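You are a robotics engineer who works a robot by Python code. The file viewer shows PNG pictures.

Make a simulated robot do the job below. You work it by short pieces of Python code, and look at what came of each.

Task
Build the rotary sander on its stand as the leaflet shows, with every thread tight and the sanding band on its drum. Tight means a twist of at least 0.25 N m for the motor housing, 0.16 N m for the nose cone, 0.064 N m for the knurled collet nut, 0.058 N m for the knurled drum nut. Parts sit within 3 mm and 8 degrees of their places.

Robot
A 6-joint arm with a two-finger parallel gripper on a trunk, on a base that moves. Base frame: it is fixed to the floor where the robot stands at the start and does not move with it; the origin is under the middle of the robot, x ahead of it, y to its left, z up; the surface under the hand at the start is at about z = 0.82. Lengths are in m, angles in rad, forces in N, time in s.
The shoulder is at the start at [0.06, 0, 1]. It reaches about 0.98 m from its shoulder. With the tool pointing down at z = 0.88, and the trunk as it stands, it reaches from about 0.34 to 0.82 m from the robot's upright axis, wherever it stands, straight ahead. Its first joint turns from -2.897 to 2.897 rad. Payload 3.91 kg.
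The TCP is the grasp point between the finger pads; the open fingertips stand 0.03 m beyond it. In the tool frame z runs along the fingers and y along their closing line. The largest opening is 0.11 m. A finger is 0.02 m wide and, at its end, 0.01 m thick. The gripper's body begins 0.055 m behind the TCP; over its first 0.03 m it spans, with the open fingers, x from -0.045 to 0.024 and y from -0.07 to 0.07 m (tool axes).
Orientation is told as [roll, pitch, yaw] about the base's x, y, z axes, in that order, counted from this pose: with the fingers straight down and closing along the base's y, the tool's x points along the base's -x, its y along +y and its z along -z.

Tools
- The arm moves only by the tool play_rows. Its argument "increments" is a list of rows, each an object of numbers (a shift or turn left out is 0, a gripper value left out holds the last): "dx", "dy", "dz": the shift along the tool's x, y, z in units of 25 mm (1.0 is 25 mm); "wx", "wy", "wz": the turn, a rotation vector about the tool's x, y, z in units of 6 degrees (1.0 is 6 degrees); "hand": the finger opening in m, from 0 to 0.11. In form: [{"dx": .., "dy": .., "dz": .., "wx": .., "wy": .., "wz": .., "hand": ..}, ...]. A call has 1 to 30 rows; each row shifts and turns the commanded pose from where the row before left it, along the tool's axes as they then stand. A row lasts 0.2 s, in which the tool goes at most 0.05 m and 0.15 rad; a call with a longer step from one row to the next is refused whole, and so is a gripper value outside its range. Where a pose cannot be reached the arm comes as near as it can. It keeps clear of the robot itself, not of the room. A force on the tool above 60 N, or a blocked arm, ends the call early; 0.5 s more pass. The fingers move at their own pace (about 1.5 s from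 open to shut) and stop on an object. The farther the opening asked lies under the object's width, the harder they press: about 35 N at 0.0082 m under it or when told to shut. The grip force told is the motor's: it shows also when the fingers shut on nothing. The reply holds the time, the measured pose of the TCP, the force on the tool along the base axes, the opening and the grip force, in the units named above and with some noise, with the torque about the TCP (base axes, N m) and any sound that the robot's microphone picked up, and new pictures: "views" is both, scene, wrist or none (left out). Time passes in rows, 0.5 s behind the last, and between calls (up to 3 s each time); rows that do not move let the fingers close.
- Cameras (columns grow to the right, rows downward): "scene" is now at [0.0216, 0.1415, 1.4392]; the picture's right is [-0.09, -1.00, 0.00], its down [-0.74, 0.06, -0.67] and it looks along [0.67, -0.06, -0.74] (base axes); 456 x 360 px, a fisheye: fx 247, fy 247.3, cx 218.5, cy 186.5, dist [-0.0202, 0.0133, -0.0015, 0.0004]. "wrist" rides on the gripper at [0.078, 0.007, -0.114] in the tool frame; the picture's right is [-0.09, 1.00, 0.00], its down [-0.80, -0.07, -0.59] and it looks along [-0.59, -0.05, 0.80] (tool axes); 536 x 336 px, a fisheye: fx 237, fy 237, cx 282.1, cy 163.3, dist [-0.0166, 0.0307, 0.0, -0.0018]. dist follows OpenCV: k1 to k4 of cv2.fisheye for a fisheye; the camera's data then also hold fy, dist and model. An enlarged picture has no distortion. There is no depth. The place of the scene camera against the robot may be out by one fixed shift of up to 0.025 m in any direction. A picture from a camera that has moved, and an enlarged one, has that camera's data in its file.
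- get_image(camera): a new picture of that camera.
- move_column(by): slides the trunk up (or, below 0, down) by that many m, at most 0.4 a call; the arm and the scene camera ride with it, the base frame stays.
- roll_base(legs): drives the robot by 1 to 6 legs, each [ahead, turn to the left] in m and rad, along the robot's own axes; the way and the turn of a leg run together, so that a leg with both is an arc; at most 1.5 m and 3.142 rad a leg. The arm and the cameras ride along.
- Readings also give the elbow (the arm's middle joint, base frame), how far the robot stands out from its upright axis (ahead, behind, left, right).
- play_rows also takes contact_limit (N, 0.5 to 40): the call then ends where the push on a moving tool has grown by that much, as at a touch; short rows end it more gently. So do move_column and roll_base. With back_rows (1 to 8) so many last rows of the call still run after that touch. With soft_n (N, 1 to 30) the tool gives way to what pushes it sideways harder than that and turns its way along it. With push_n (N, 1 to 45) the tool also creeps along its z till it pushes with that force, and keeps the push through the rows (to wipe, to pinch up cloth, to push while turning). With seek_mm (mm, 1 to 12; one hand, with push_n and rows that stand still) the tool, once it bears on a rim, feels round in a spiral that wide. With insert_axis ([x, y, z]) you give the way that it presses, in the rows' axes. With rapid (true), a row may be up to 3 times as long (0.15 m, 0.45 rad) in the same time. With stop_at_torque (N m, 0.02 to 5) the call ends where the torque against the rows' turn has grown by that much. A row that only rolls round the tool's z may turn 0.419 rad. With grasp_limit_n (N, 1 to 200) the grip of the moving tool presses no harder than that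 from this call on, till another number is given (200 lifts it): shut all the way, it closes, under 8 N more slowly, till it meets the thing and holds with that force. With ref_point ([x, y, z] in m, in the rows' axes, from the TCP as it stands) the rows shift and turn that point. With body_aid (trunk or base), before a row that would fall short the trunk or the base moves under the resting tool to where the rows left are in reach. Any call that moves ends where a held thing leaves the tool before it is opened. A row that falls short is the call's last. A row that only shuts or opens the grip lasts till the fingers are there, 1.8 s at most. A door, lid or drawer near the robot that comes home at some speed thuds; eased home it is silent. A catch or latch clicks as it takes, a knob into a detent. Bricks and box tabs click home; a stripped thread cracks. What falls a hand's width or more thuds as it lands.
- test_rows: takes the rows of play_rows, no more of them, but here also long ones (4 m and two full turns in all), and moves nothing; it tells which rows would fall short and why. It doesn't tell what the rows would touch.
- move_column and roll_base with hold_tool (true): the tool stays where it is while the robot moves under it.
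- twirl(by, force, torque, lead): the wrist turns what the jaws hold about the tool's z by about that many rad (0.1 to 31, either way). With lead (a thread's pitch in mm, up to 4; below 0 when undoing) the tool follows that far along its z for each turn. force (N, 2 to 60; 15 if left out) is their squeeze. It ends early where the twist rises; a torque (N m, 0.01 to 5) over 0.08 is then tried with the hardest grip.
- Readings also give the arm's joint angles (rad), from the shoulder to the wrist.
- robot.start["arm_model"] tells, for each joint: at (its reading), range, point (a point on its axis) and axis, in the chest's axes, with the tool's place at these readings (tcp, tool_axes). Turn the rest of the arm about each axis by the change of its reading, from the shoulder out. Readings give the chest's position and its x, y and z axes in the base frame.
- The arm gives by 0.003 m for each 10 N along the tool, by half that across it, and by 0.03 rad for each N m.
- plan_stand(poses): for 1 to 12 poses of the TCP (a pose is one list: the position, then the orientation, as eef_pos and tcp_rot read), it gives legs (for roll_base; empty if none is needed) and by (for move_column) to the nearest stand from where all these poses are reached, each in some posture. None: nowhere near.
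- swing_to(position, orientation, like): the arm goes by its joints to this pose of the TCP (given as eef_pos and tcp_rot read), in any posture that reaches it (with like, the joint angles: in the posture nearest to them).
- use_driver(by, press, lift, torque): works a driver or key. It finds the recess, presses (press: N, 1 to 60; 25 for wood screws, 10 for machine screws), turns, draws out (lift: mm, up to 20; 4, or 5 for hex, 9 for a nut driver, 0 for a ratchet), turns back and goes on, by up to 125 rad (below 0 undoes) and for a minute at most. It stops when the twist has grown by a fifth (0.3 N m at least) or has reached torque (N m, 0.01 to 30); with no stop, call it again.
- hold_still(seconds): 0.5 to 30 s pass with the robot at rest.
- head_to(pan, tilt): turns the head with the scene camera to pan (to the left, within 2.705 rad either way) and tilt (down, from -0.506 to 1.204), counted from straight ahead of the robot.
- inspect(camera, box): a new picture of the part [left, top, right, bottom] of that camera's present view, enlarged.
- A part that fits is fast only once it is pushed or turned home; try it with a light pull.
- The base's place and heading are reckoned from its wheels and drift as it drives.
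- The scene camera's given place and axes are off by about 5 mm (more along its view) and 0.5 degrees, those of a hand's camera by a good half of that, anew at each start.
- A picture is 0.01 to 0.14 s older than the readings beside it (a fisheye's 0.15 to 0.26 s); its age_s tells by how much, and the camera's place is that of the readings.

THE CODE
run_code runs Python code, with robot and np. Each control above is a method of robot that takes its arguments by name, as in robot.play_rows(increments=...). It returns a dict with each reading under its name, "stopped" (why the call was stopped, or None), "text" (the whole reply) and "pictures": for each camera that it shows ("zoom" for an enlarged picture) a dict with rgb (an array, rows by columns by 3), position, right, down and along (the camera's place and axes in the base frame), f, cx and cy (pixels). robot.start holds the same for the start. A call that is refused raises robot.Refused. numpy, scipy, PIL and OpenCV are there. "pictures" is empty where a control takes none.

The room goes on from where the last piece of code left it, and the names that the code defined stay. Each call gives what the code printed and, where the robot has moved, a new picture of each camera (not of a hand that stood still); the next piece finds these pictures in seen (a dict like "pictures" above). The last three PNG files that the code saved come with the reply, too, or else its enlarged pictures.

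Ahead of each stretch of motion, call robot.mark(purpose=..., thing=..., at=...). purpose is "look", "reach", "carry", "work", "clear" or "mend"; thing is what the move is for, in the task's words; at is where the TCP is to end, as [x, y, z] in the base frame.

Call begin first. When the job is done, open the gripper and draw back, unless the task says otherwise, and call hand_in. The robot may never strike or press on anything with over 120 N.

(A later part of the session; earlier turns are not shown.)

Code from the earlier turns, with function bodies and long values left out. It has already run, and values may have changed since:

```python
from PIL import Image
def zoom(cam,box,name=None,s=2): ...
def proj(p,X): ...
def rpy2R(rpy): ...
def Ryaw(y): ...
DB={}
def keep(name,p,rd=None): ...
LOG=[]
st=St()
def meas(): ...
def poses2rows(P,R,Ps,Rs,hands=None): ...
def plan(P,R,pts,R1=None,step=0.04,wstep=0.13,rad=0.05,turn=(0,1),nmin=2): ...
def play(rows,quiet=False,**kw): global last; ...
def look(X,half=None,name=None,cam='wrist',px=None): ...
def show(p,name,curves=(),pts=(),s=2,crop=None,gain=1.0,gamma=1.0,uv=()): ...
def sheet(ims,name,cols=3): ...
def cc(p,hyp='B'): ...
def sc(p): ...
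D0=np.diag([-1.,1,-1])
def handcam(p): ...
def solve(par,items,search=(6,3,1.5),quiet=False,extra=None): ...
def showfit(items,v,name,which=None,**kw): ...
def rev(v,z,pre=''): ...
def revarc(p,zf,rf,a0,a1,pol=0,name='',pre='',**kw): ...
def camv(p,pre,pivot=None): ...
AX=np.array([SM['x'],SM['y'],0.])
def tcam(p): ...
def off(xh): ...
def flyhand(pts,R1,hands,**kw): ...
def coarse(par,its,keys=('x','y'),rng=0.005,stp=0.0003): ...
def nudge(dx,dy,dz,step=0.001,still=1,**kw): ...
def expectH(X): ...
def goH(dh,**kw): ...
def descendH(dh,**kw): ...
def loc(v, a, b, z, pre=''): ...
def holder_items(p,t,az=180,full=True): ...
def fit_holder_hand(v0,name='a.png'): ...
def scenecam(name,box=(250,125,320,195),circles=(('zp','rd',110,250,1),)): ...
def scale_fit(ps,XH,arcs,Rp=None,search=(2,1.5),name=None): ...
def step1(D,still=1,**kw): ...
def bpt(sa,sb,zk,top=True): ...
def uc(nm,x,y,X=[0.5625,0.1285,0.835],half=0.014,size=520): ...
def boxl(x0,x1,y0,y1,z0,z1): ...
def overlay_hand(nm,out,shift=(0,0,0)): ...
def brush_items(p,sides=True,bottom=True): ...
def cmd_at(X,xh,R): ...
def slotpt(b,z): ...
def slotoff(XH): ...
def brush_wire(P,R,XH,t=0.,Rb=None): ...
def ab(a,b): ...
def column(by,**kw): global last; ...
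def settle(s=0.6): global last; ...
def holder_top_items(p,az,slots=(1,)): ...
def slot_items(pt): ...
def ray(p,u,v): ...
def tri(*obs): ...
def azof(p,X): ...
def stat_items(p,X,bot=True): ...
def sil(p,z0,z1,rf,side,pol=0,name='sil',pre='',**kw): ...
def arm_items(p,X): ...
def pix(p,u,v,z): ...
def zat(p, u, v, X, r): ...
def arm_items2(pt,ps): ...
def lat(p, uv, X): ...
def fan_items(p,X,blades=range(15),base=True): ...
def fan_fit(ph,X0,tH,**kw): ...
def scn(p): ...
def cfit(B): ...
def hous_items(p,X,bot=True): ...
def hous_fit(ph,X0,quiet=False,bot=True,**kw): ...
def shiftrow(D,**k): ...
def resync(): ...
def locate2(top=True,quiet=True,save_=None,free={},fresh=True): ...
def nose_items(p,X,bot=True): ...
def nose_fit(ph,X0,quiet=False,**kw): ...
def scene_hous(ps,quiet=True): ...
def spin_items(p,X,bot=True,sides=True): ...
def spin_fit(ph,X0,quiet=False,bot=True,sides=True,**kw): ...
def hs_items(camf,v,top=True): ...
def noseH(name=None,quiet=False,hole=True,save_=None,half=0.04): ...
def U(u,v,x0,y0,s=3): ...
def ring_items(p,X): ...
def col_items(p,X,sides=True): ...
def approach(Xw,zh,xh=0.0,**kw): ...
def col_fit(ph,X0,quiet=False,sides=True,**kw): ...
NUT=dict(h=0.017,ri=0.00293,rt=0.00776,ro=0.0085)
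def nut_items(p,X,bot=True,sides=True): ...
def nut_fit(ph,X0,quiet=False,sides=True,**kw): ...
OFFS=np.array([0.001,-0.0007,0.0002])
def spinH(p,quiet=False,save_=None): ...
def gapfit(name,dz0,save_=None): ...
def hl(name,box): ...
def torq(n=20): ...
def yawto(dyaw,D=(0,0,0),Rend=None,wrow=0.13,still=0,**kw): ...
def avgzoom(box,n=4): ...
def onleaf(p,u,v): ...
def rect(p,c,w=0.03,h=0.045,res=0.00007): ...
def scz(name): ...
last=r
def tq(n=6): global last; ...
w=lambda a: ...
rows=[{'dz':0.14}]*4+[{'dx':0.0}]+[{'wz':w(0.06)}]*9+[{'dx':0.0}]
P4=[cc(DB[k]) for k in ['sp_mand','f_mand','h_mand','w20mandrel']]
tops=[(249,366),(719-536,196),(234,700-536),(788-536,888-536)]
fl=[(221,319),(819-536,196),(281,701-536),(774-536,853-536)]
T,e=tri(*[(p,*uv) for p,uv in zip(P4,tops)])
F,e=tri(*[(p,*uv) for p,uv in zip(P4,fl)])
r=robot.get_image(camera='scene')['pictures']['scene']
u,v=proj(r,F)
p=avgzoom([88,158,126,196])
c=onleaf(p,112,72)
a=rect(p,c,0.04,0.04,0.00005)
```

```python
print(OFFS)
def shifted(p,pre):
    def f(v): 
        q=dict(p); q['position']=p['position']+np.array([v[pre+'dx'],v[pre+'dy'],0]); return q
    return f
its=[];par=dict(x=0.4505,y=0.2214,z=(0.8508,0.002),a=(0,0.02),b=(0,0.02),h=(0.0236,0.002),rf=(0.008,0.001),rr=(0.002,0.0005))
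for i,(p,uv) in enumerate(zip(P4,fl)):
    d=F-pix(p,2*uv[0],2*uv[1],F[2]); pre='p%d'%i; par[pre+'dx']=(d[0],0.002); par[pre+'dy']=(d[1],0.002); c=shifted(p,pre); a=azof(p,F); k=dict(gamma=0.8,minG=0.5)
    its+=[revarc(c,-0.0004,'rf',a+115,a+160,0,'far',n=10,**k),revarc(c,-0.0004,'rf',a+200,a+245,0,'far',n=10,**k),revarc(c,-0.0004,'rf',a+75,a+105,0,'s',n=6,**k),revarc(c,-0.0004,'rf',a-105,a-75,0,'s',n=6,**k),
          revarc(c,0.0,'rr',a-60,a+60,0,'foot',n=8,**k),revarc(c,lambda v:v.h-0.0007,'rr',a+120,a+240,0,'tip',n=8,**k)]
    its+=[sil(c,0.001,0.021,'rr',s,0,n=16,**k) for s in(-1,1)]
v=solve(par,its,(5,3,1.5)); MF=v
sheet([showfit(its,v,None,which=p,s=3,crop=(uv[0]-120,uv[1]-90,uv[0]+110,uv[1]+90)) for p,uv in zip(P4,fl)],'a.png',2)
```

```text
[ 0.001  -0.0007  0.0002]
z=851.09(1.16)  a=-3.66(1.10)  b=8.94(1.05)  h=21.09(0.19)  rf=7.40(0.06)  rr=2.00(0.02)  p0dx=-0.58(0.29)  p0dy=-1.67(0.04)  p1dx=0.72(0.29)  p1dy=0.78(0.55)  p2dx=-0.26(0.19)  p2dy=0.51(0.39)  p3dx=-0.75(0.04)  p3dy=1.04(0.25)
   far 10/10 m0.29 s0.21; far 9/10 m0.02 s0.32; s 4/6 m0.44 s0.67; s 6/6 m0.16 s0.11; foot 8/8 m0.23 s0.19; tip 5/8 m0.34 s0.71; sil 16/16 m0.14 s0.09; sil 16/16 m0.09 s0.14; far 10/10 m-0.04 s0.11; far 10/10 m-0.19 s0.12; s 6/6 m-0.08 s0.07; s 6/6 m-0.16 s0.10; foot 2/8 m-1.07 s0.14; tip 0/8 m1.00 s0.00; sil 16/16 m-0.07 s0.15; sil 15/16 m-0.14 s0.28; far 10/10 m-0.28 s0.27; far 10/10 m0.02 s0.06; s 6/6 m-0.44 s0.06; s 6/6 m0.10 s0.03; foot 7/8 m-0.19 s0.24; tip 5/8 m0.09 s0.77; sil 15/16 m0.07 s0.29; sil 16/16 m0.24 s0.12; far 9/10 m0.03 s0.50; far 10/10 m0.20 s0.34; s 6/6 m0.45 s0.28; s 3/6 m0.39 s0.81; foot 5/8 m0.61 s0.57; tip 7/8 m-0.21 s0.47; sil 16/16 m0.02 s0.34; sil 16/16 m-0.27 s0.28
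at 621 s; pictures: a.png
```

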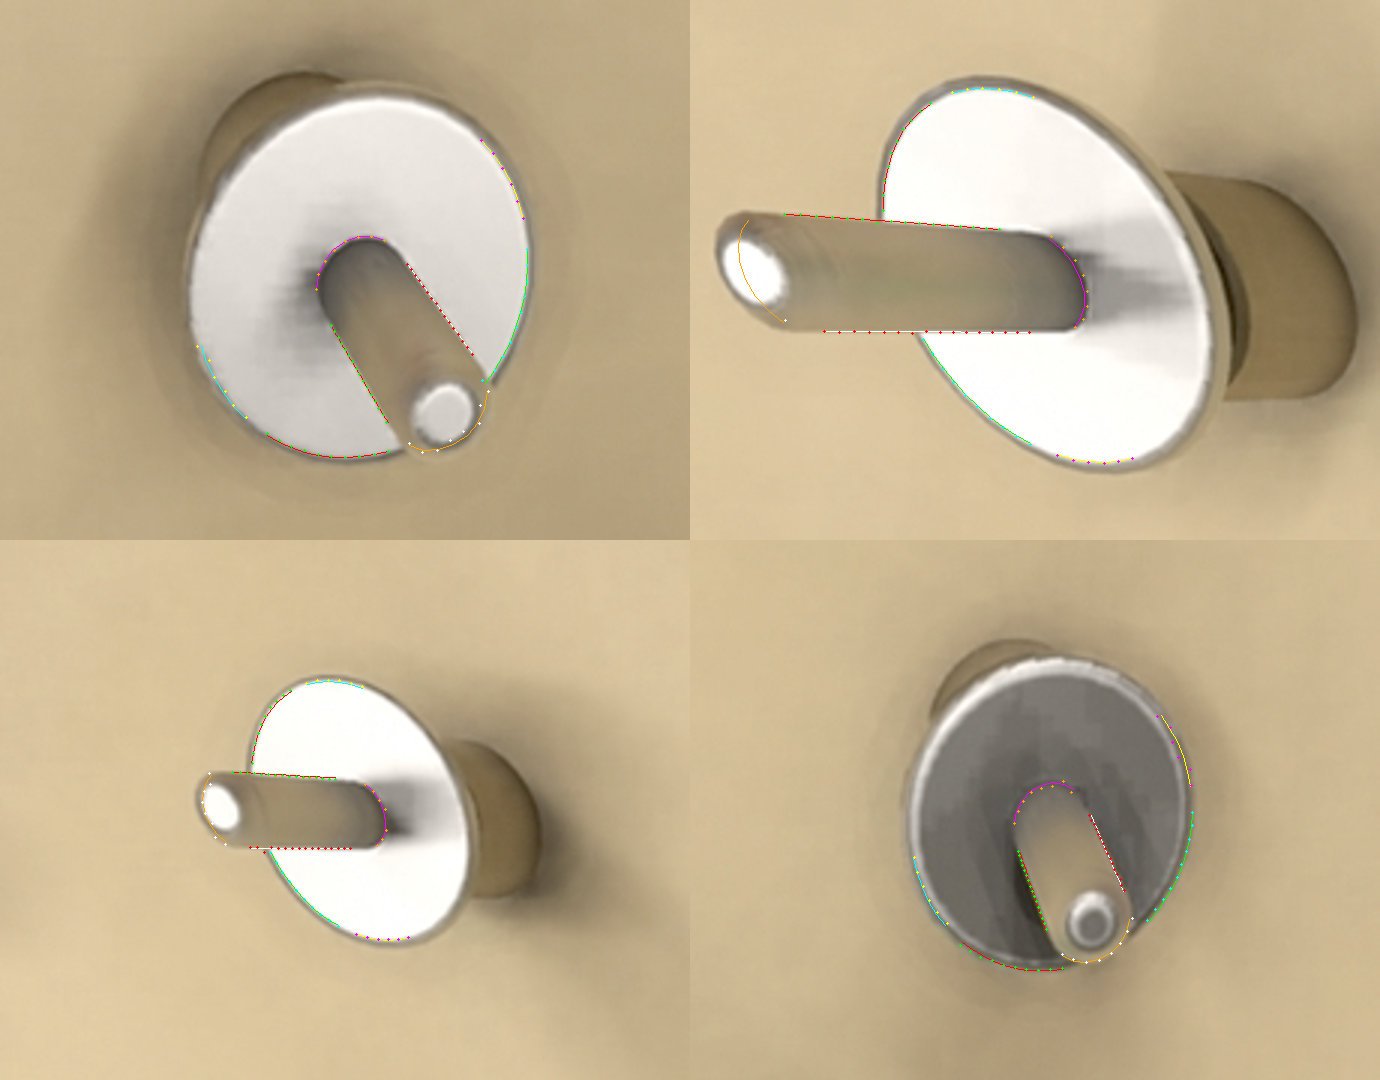

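```python
MAN=dict(h=0.0235,rf=0.0074,ro=0.00775,rr=0.002)
Fm=np.array([0.4507,0.2214,0.851]); R=Ryaw(0.0)
hov=cmd_at(Fm,(0,0,-0.039),R); print(hov)
robot.mark(purpose="reach",thing="mandrel",at=[float(x) for x in hov])
r=flyhand([st.P+[0,0,0.06],hov+[0.04,-0.025,0.10],hov+[0,0,0.045],hov],R,[(0.25,0.018)],still=4,rad=0.03,step=0.045)
p=look(Fm,0.02,'manhov'); show(p,'a.png',gamma=0.8); print(expectH(Fm)*1000)
```

```text
[0.4497 0.2221 0.8898]
t=625.0 P=[0.4499, 0.2175, 0.8861] rot=[0.0, -0.003, 0.0] F=[-1.0, -0.1, 0.9] T=[-0.03, 0.0, 0.0] gap=0.0186 grip=0.0 meanF=[-0.08, -0.04, -0.04]
  rows 21 meas-cmd [ 0.2 -4.6 -3.7]
[  0.6947   3.9    -35.1022]
at 625 s; pictures: scene, wrist, a.png
```

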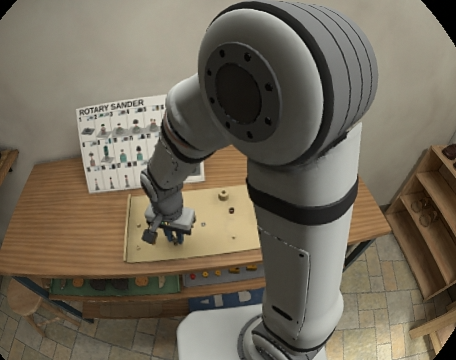

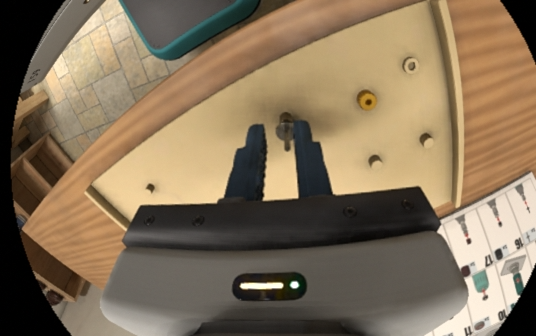

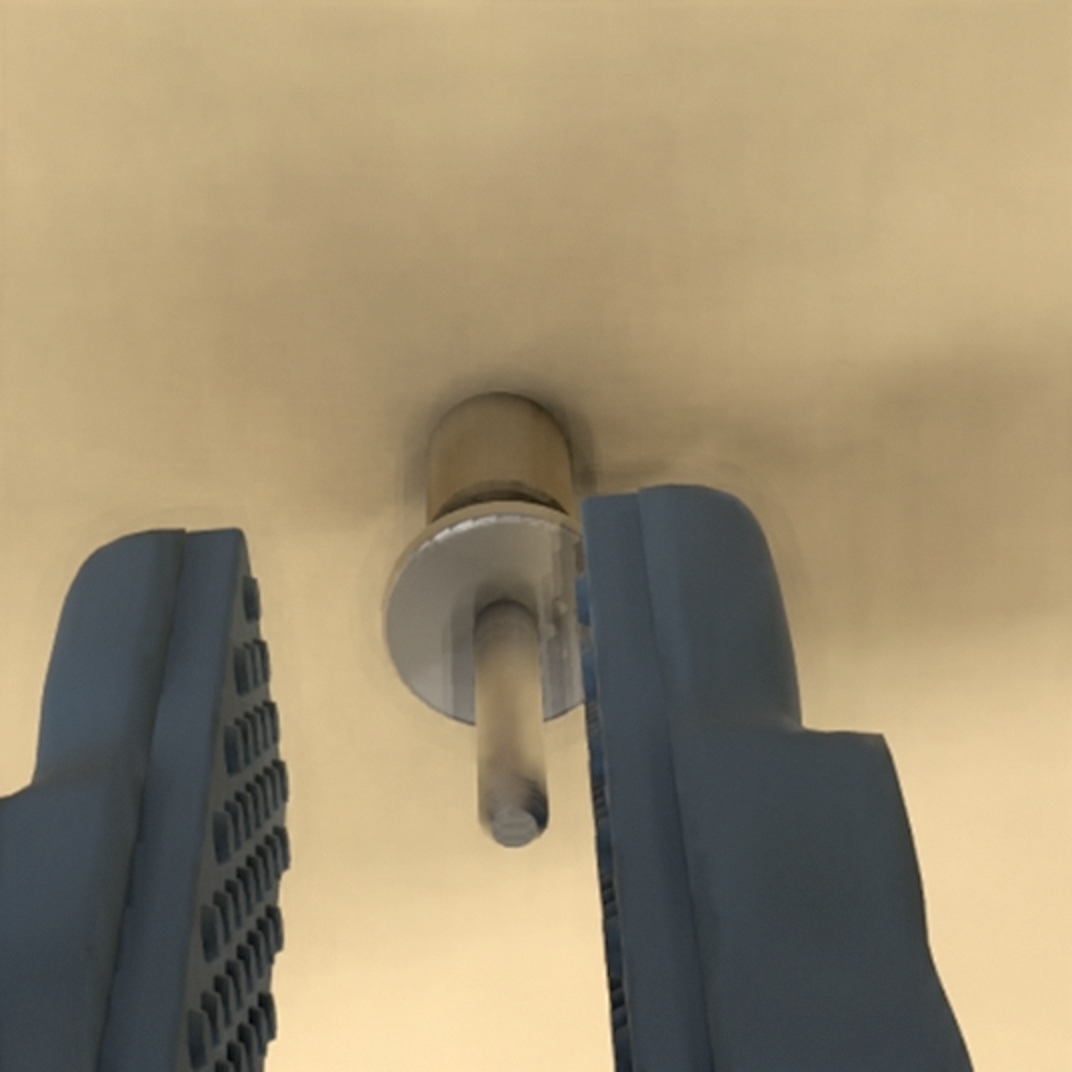

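```python
def man_items(ph,X0,flange=True,left=True,right=True):
    a=azof(ph,X0); k=dict(gamma=0.8,minG=0.3)
    its=[revarc(ph,0.0,'rr',a-60,a+60,0,'foot',n=10,**k)]+[sil(ph,0.001,0.020,'rr',s,0,n=20,**k) for s in(-1,1)]
    its.append(revarc(ph,lambda v:v.h-0.0009,'rr',a+125,a+235,0,'tip',n=10,**k))
    if flange: its+=[revarc(ph,0.0,'rf',a-40,a+30,0,'near',n=14,**k),revarc(ph,-0.0004,'ro',a-160,a-100,0,'far',n=14,**k)]
    return its
ph=handcam(DB['manhov']); X0=expectH(Fm)
its=man_items(ph,X0); par={**MAN,'h':(0.0235,0.001),'x':(X0[0],0.003),'y':(X0[1],0.003),'z':X0[2],'a':(0,0.02),'b':(0,0.01)}
v=solve(coarse(par,its,rng=0.0025,stp=0.0002),its,(3,2,1.2)); showfit(its,v,'a.png',crop=(160,160,360,460),s=3); vm=v
ims=[]
for box in ([430,215,500,285],[470,185,536,255],[440,265,510,335]):
    p=zoom('wrist',box); ims.append(Image.fromarray(p['rgb']).rotate(180))
sheet(ims,'b.png',3)
```

```text
h=22.48(0.22)  x=0.99(0.02)  y=4.72(0.02)  a=-0.91(2.11)  b=17.78(7.09)
   foot 8/10 m-0.34 s0.28; sil 19/20 m0.01 s0.34; sil 20/20 m-0.15 s0.38; tip 8/10 m0.09 s0.37; near 13/14 m0.28 s0.52; far 10/14 m-0.09 s0.15
at 625 s; pictures: a.png, b.png
```

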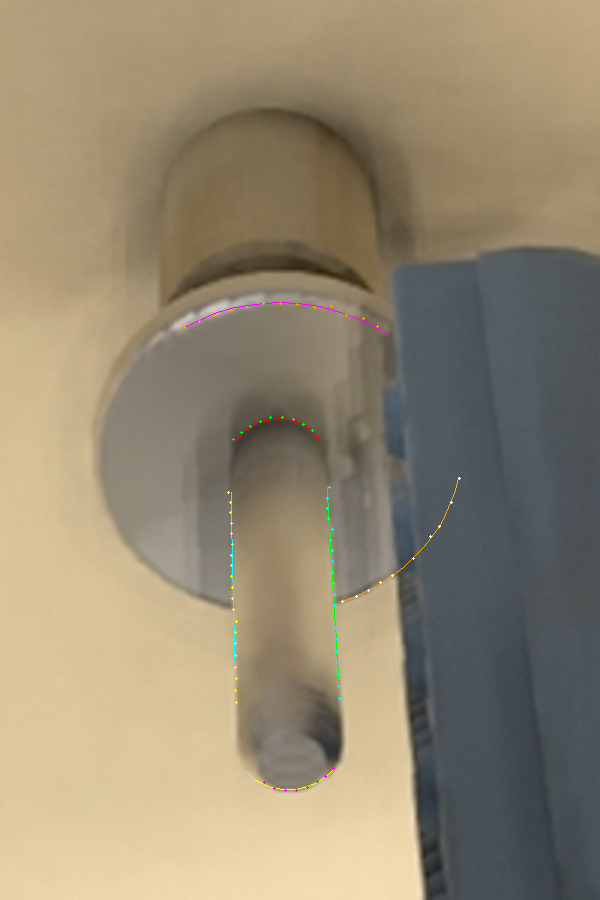

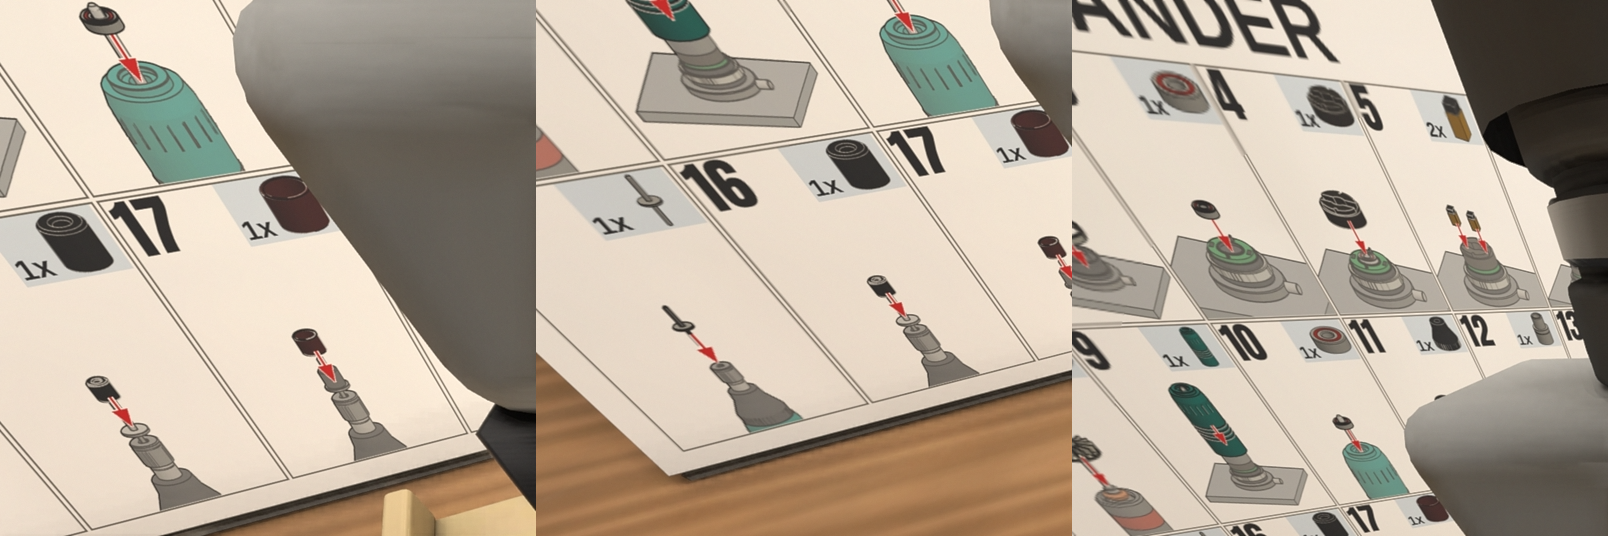

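```python
Pm,Rm=meas(); Xw=Pm+(Rm@D0)@np.array([vm.x,vm.y,vm.z]); print(Xw)
r=approach(Xw,-0.0355,hand=0.012,hand_at=0.5,step=0.003)
p=look(Fm,0.02,'manlow'); ph=handcam(p); X0=expectH(Xw); print(X0*1000)
its=man_items(ph,X0,flange=False); par={**MAN,'h':0.023,'x':(X0[0],0.003),'y':(X0[1],0.003),'z':X0[2],'a':(0,0.02)}
v=solve(coarse(par,its,rng=0.002,stp=0.0002),its,(3,2,1.2)); showfit(its,v,'a.png',crop=(160,160,360,460),s=3); vm=v
```

```text
[0.451  0.2222 0.851 ]
step [ 0.73  2.77 -4.  ]
t=626.1 P=[0.4503, 0.2218, 0.8821] rot=[-0.002, -0.003, 0.0] F=[-0.5, 1.2, 0.0] T=[0.06, 0.0, 0.02] gap=0.0125 grip=0.3 meanF=[-0.01, -0.06, 0.22]
  rows 5 meas-cmd mm [-0.13 -3.07 -3.7 ] mrad [-2. -3. -0.]
[  0.6001   0.4773 -31.1002]
x=0.43(0.03)  y=0.87(0.02)  a=-1.53(2.10)
   foot 8/10 m-0.05 s0.38; sil 20/20 m0.03 s0.26; sil 20/20 m0.11 s0.27; tip 7/10 m-0.13 s0.65
at 626 s; pictures: scene, wrist, a.png
```

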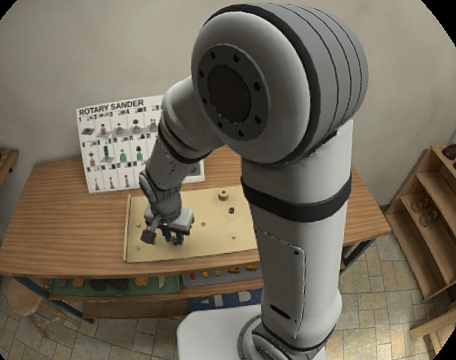

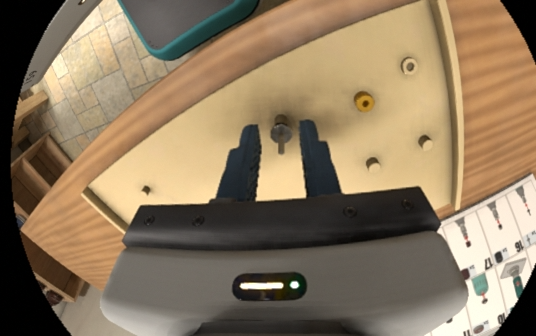

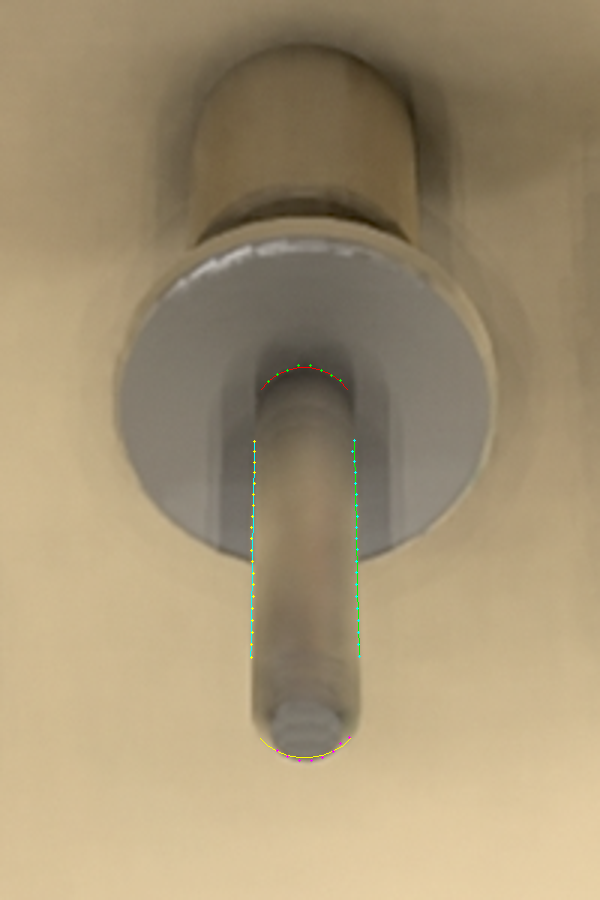

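```python
p=look(Fm,0.03,'manlow2'); ph=handcam(p)
cur=[np.array([[-0.01,s*g/2,-0.03],[-0.01,s*g/2,0.0]]) for g in(0.0125,0.026) for s in(-1,1)]
show(ph,'a.png',cur,gamma=0.8); print(LOG[-1])
```

```text
time: 626.1
eef_pos: [0.4503, 0.2218, 0.8821]
tcp_rot: [-0.002, -0.003, 0.0]
wrist_force: [-0.5, 1.2, 0.0]
mean force: [-0.01, -0.06, 0.22]
ft_torque: [0.06, 0.0, 0.02]
finger_gap: 0.0125
grip_force: 0.3
joint angles: [-0.611, 0.257, 0.0, 2.309, -0.002, 0.574, 0.953]
elbow: [0.3128, 0.0318, 1.3772]
joints allow a turn about the tool's z of: [1.92, -3.84]
trunk travel left (down, up): [-0.425, 0.185]
robot x, y, heading: [0.1775, -0.1023, 0.343]
stands out: [0.424, 0.26, 0.274, 0.263]
chest position: [0.1774, -0.1007, 1.0003]
chest axes: [[0.9426, 0.3338, -0.0001], [-0.3338, 0.9426, -0.0002], [0.0, 0.0002, 1.0]]
head pan, tilt: [-0.087, 0.831]
at 626 s; pictures: a.png
```

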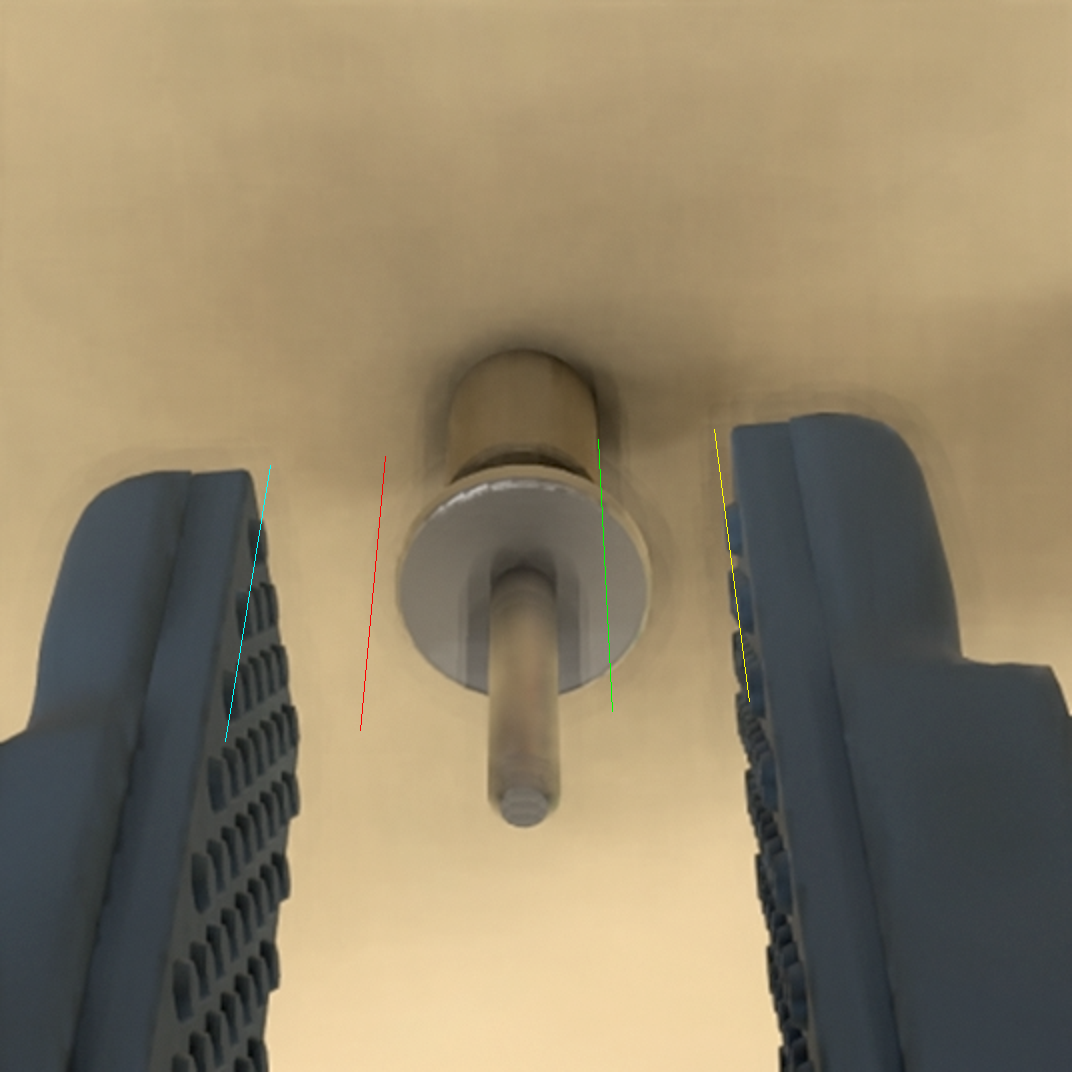

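```python
st.P=meas()[0]-np.array([0.0,-0.0016,0.0]); st.R=Ryaw(0.0)
rows=[shiftrow([0.0002,0.0006,0.002]),{'dx':0.0},{'hand':0.0},{'dx':0.0},{'dx':0.0},{'dx':0.0}]
r=play(rows,grasp_limit_n=22); st.P=st.P+[0.0002,0.0006,0.002]
p=look(Fm,0.02,'manhold'); ph=handcam(p); X0=expectH(Xw); print(X0*1000); show(ph,'a.png',gamma=0.7)
```

```text
t=628.2 P=[0.45, 0.2228, 0.8824] rot=[-0.002, -0.001, 0.0] F=[-0.1, -0.5, 0.5] T=[-0.01, 0.02, 0.02] gap=0.0029 grip=21.3 meanF=[0.24, -0.06, 0.36]
[  0.962   -0.5221 -31.4012]
at 628 s; pictures: scene, wrist, a.png
```

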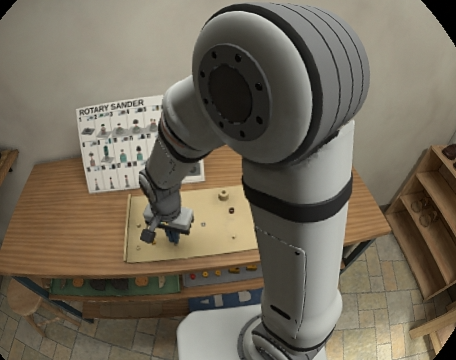

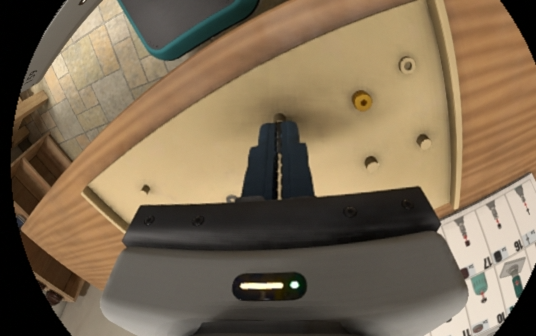

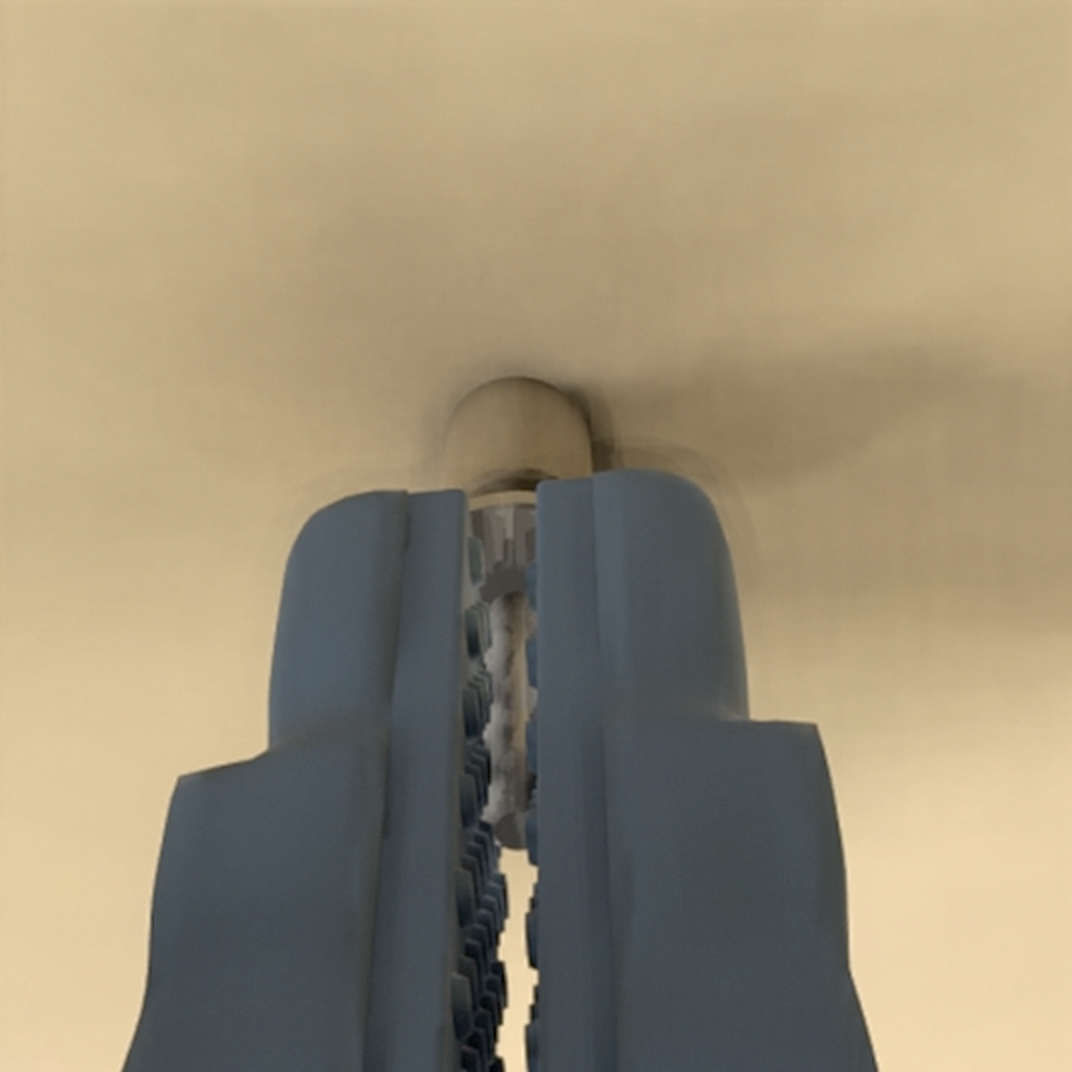

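```python
XM=np.array([0.0008,0.0,-0.0314]); R=Ryaw(0.0)
tgt=cmd_at([AX[0],AX[1],1.0357+0.011],XM+[0,0,-0.023],R); print(tgt)
robot.mark(purpose="carry",thing="mandrel",at=[float(AX[0]),float(AX[1]),1.077])
pts=np.array([st.P+[0,0,0.12],tgt+[-0.11,0.08,0.014],tgt])
P1=st.P+[0,0,0.018]
Ps,Rs,u=plan(P1,R,pts,R,0.045,0.13,0.05,(0,1),2)
Ps=np.vstack([st.P+[0,0,0.003],st.P+[0,0,0.009],P1,Ps]); Rs=[R]*len(Ps)
rows=poses2rows(st.P,st.R,Ps,Rs,[None]*len(Ps))+[{'dx':0.0}]*4; print(len(rows))
r=play(rows); st.P=Ps[-1].copy(); print(np.round((meas()[0]-st.P)*1000,2))
v2=noseH(hole=False)
p=look([AX[0],AX[1],1.05],0.02,'manhov2'); show(p,'a.png',gamma=0.7)
scenecam('s_m1',(255,88,331,164)); show(DB['s_m1'],'b.png',gamma=0.7)
```

```text
[ 0.854  -0.0357  1.1009]
24
t=633.1 P=[0.8539, -0.0352, 1.105] rot=[-0.006, -0.001, -0.001] F=[-0.2, 0.3, -0.2] T=[0.02, -0.02, 0.0] gap=0.0029 grip=21.5 meanF=[0.0, -0.17, 0.21]
[-0.11  0.48  4.1 ]
true [ 855.61  -34.71 1104.39] -cmd [1.6  0.96 3.49] [-1.2 -1.2  1.6] -meas [ 1.71  0.49 -0.61] [ 4.8 -0.2  2.6] -A [ 0.29 -0.81 -0.5 ] [2.1 0.9 3.3] n 230
ro=20.55(0.03)  x=1.03(0.07)  y=-1.77(0.02)  z=-136.87(0.20)
   top 40/40 m-0.01 s0.17; bot 42/42 m-0.03 s0.29
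by nose: true [ 854.64  -33.78 1104.36] -cmd [0.63 1.89 3.46]
at 633 s; pictures: scene, wrist, a.png, b.png
```

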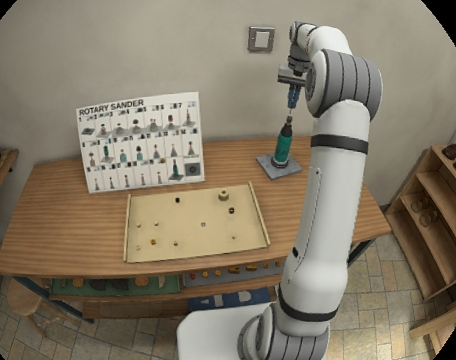

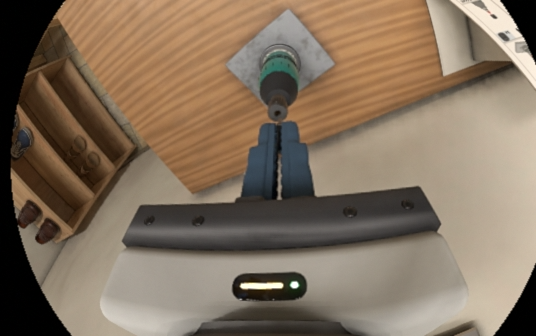

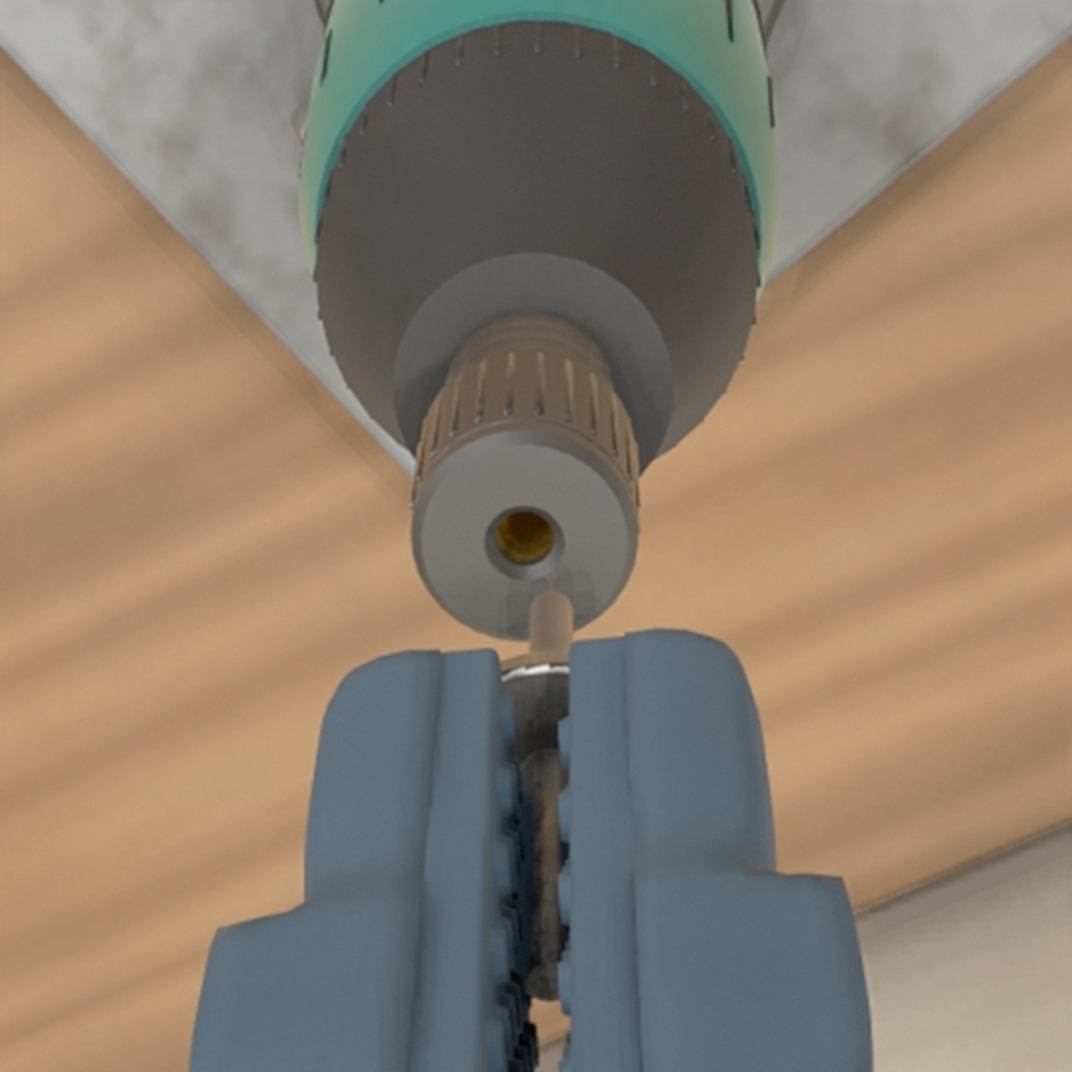

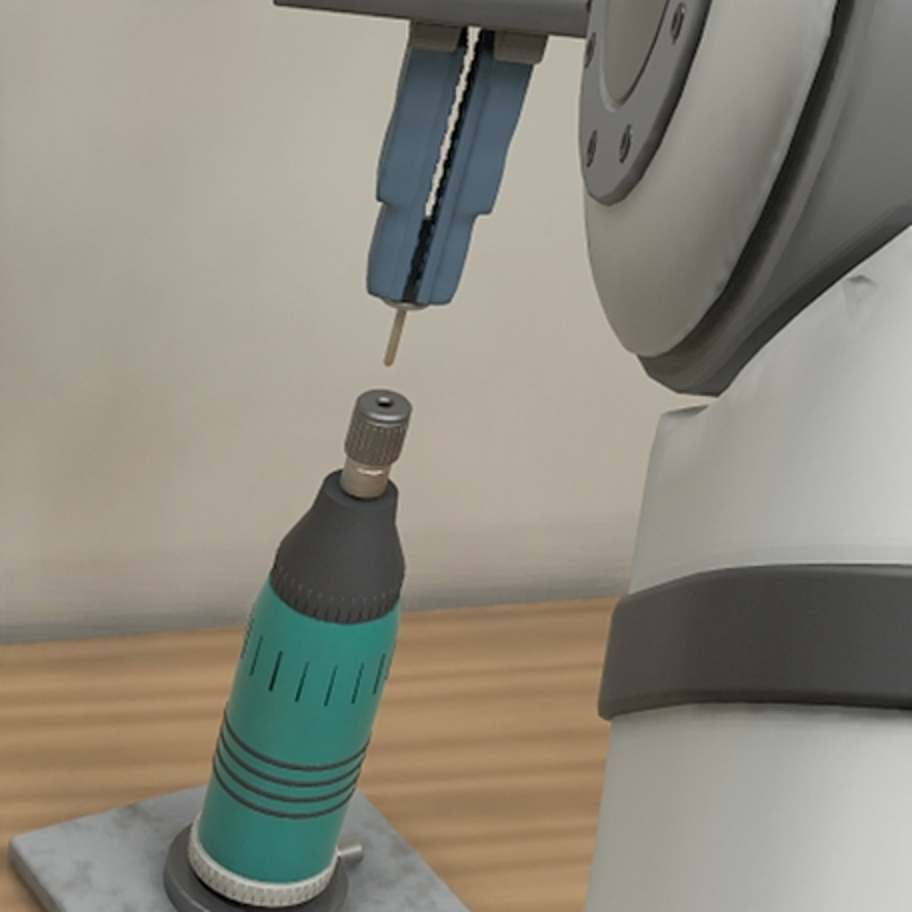

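```python
st.P=st.P+np.array([0.00013,0.00147,0.0037])
def hole_fit(ph,X0,quiet=False):
    a=azof(ph,X0); k=dict(gamma=0.7,minG=0.3)
    its=[revarc(ph,0.0,0.00293,0,360,1,'hole',n=30,**k),revarc(ph,-0.0008,0.0085,a+100,a+150,0,'far',n=12,**k),revarc(ph,-0.0008,0.0085,a+210,a+260,0,'far',n=12,**k)]
    par=dict(x=(X0[0],0.003),y=(X0[1],0.003),z=X0[2])
    return solve(coarse(par,its,rng=0.002,stp=0.0002),its,(3,2,1.2),quiet=quiet),its
ph=handcam(DB['manhov2']); X0=st.tR.T@(np.array([AX[0],AX[1],1.0357])-st.tP)
vh,ih=hole_fit(ph,X0); Hn=np.array([vh.x,vh.y,vh.z]); print('hole in hand',Hn*1000); off(Hn)
a=azof(ph,XM); k=dict(gamma=0.8,minG=0.2)
its=[sil(ph,-0.0215,-0.016,'rs',s,0,n=10,**k) for s in(-1,1)]+[revarc(ph,lambda v:-v.L+0.0005,'rs',a-50,a+50,0,'tip',n=8,**k),
     revarc(ph,lambda v:0.023-0.0009,0.002,a+160,a+200,0,'top',n=5,**k),revarc(ph,0.0,0.002,a-30,a+30,0,'foot',n=5,**k)]
par=dict(x=(0.0008,0.001),y=(0.0,0.001),z=-0.0314,a=(0,0.01),b=0.0,L=(0.023,0.002),rs=(0.0016,0.0004))
vm=solve(par,its,(6,3,1.5)); showfit(its+ih,vm,None)
im=show(ph,'a.png',[i.fun(vm) for i in its]+[i.fun(vh) for i in ih],uv=[i.E for i in its+ih],crop=(190,200,350,520),s=3.5,gamma=0.7)
print('tip',rev(vm,-vm.L)*1000)
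```

```text
x=0.58(0.02)  y=-2.24(0.02)
   hole 24/30 m-0.11 s0.29; far 12/12 m0.26 s0.09; far 12/12 m0.18 s0.07
hole in hand [  0.5827  -2.2419 -68.6745]
  part - axis: -0.52 -0.06  z 1035.70
x=0.76(0.04)  y=-0.15(0.08)  a=-7.17(4.33)  L=24.19(0.20)  rs=1.36(0.03)
   sil 9/10 m0.02 s0.46; sil 6/10 m-0.02 s0.64; tip 3/8 m0.03 s0.72; top 3/5 m-0.07 s0.66; foot 4/5 m-0.20 s0.63
tip [  0.7648  -0.323  -55.5874]
at 633 s; pictures: a.png
```

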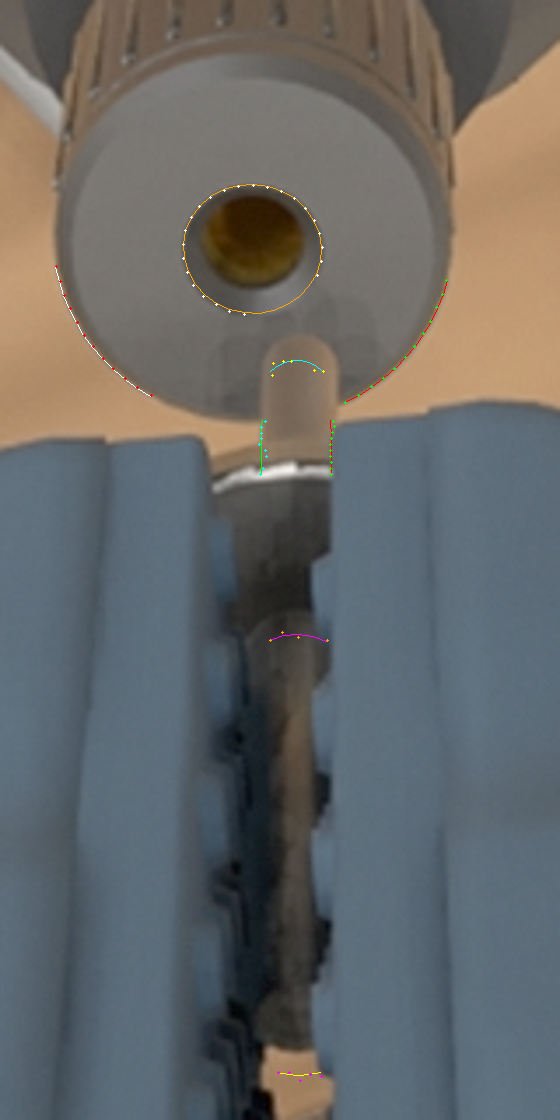

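```python
ps=scene_hous(sc(DB['s_m1'])); pt=tcam(DB['manhov2'])
Hw=st.tP+st.tR@Hn
# re-anchor the scene picture on the nut's top
camS=camv(ps,'u',list(Hw)); a=azof(ps,Hw); k=dict(gamma=0.8,minG=0.3)
its=[revarc(camS,-0.0004,0.0081,a+120,a+240,0,'far',n=14,**k)]+[sil(camS,-0.014,-0.003,0.0086,s,0,n=10,**k) for s in(-1,1)]
vs=solve(dict(x=Hw[0],y=Hw[1],z=Hw[2],uy=(0,0.002),uz=(0,0.002),ua=0.0),its,(3,2,1.5)); ps2=camS(vs)
X0=st.tP+st.tR@np.array([-0.0002,-0.0002,-0.0314]); aw=azof(pt,X0); k=dict(gamma=0.8,minG=0.15)
iw=[sil(pt,-0.0225,-0.016,'rs',s,0,n=10,**k) for s in(-1,1)]+[revarc(pt,lambda v:-v.L+0.0005,'rs',aw-50,aw+50,0,'tip',n=8,**k),
     revarc(pt,0.0221,0.002,aw+160,aw+200,0,'top',n=5,**k),revarc(pt,0.0,0.002,aw-30,aw+30,0,'foot',n=5,**k)]
isn=[sil(ps2,-0.021,-0.007,'rs',s,0,n=14,**k) for s in(-1,1)]+[revarc(ps2,lambda v:-v.L+0.0003,lambda v:v.rs-0.0003,a-50,a+50,0,'stip',n=5,**k)]
par=dict(x=(X0[0],0.001),y=(X0[1],0.001),z=(X0[2],0.001),a=(0,0.01),b=(0,0.005),L=(0.0235,0.002),rs=0.0016)
vm=solve(par,iw+isn,(3,2,1.5)); Tip=rev(vm,-vm.L); print('tip',Tip*1000,'tip-hole',(Tip-Hw)*1000,'in hand',st.tR.T@(Tip-st.tP)*1000)
showfit(iw,vm,'a.png',crop=(190,200,350,520),s=3.5)
show(ps2,'b.png',[i.fun(vm) for i in isn]+[i.fun(vs) for i in its],uv=[i.E for i in isn+its],crop=(150,130,250,260),s=8,gamma=0.7)
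```

```text
uy=-0.19(0.08)  uz=-0.27(0.10)
   far 14/14 m-0.02 s0.11; sil 10/10 m0.18 s0.05; sil 10/10 m0.17 s0.11
x=854.70(0.17)  y=-34.07(0.08)  z=1072.47(0.38)  a=-5.59(4.21)  b=3.13(5.01)  L=23.83(0.30)
   sil 3/10 m1.05 s0.59; sil 10/10 m0.27 s0.35; tip 8/8 m0.04 s0.25; top 5/5 m-0.15 s0.19; foot 4/5 m-0.21 s0.33; sil 14/14 m0.29 s0.05; sil 14/14 m0.30 s0.08; stip 5/5 m-0.06 s0.11
tip [ 854.6279  -34.1993 1048.6445] tip-hole [-0.6592  2.2381 12.9447] in hand [ -0.0657  -0.0822 -55.7159]
at 633 s; pictures: a.png, b.png
```

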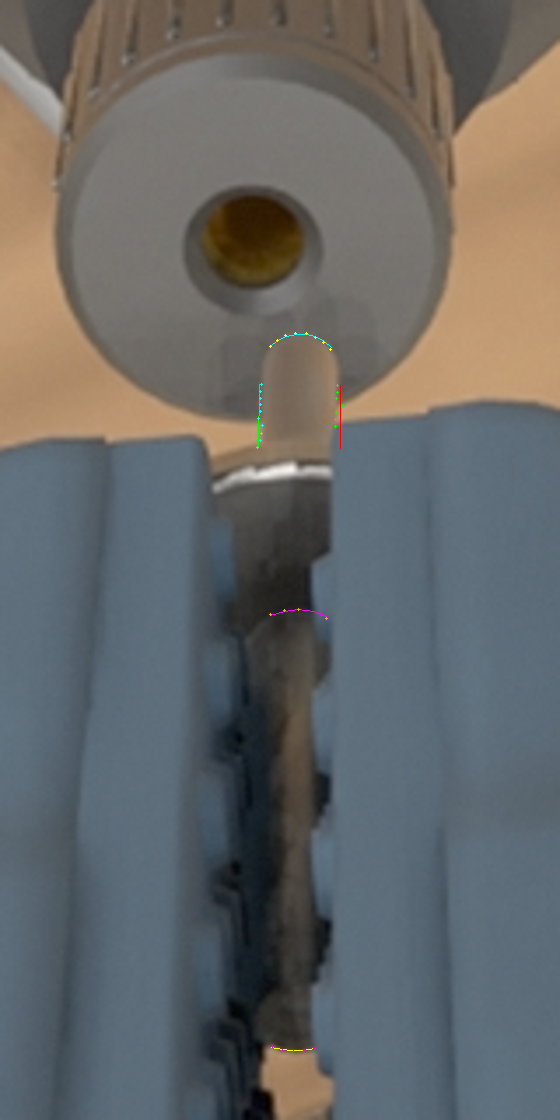

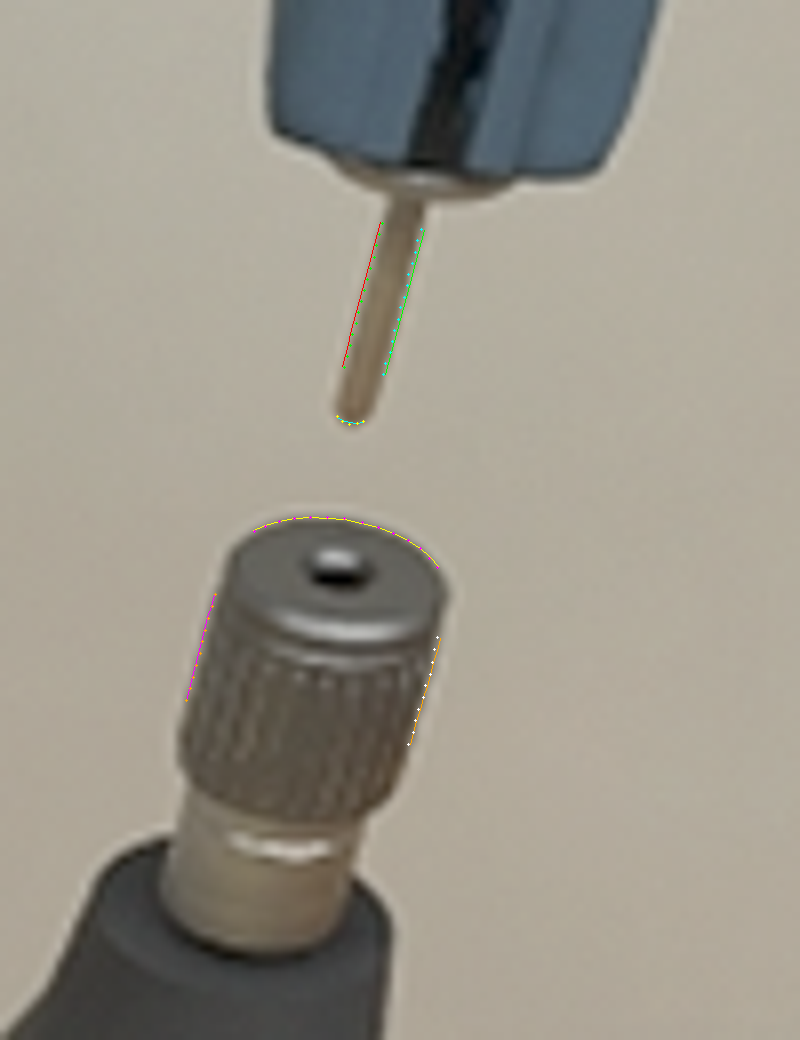

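```python
TIPH=st.tR.T@(Tip-st.tP)
r=nudge(0.0006,-0.0013,-0.0098,step=0.003,still=3)
def hole_now(name):
    noseH(hole=False,quiet=True); p=look([AX[0],AX[1],1.04],0.02,name); ph=handcam(p); X0=st.tR.T@(np.array([AX[0],AX[1],1.0357])-st.tP)
    a=azof(ph,X0); k=dict(gamma=0.7,minG=0.3)
    its=[revarc(ph,0.0,0.00293,a-110,a+110,1,'hole',n=24,**k),revarc(ph,NUT['hg']-0.017,0.0085,a-50,a+50,0,'groove',n=16,**k),revarc(ph,-0.0008,0.0085,a+75,a+115,0,'far',n=8,**k),revarc(ph,-0.0008,0.0085,a-115,a-75,0,'far',n=8,**k)]
    par=dict(x=(X0[0],0.003),y=(X0[1],0.003),z=X0[2])
    v=solve(coarse(par,its,rng=0.002,stp=0.0002),its,(3,2,1.2)); Hn=np.array([v.x,v.y,v.z]); print('tip-hole (world)',st.tR@(TIPH-Hn)*1000)
    showfit(its,v,'a.png',crop=(170,170,370,420),s=4); return Hn
Hn=hole_now('manhov3'); scenecam('s_m2',(255,88,331,164)); show(DB['s_m2'],'b.png',crop=(150,130,250,260),s=8,gamma=0.7)
```

```text
t=635.0 P=[0.8564, -0.0374, 1.0945] rot=[-0.006, -0.001, -0.001] F=[-0.7, -0.6, 0.0] T=[0.01, -0.02, -0.02] gap=0.0029 grip=21.9 meanF=[0.11, 0.07, -0.17]
  rows 9 meas-cmd mm [ 1.66 -1.89 -0.3 ] mrad [-6. -1. -1.]
true [ 857.33  -37.23 1093.89] -cmd [ 2.59 -1.73 -0.91] [-2.2 -1.2  1.5] -meas [ 0.93  0.17 -0.61] [ 3.8 -0.2  2.5] -A [ 0.3  -0.08  1.07] [1.5 0.  2. ] n 231
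by nose: true [ 856.37  -36.68 1093.87] -cmd [ 1.63 -1.18 -0.93]
x=-1.10(0.02)  y=0.64(0.02)
   hole 24/24 m-0.06 s0.24; groove 15/16 m-0.08 s0.32; far 8/8 m0.21 s0.23; far 8/8 m0.09 s0.24
tip-hole (world) [ 1.0301 -0.7116  2.4543]
at 635 s; pictures: scene, wrist, a.png, b.png
```

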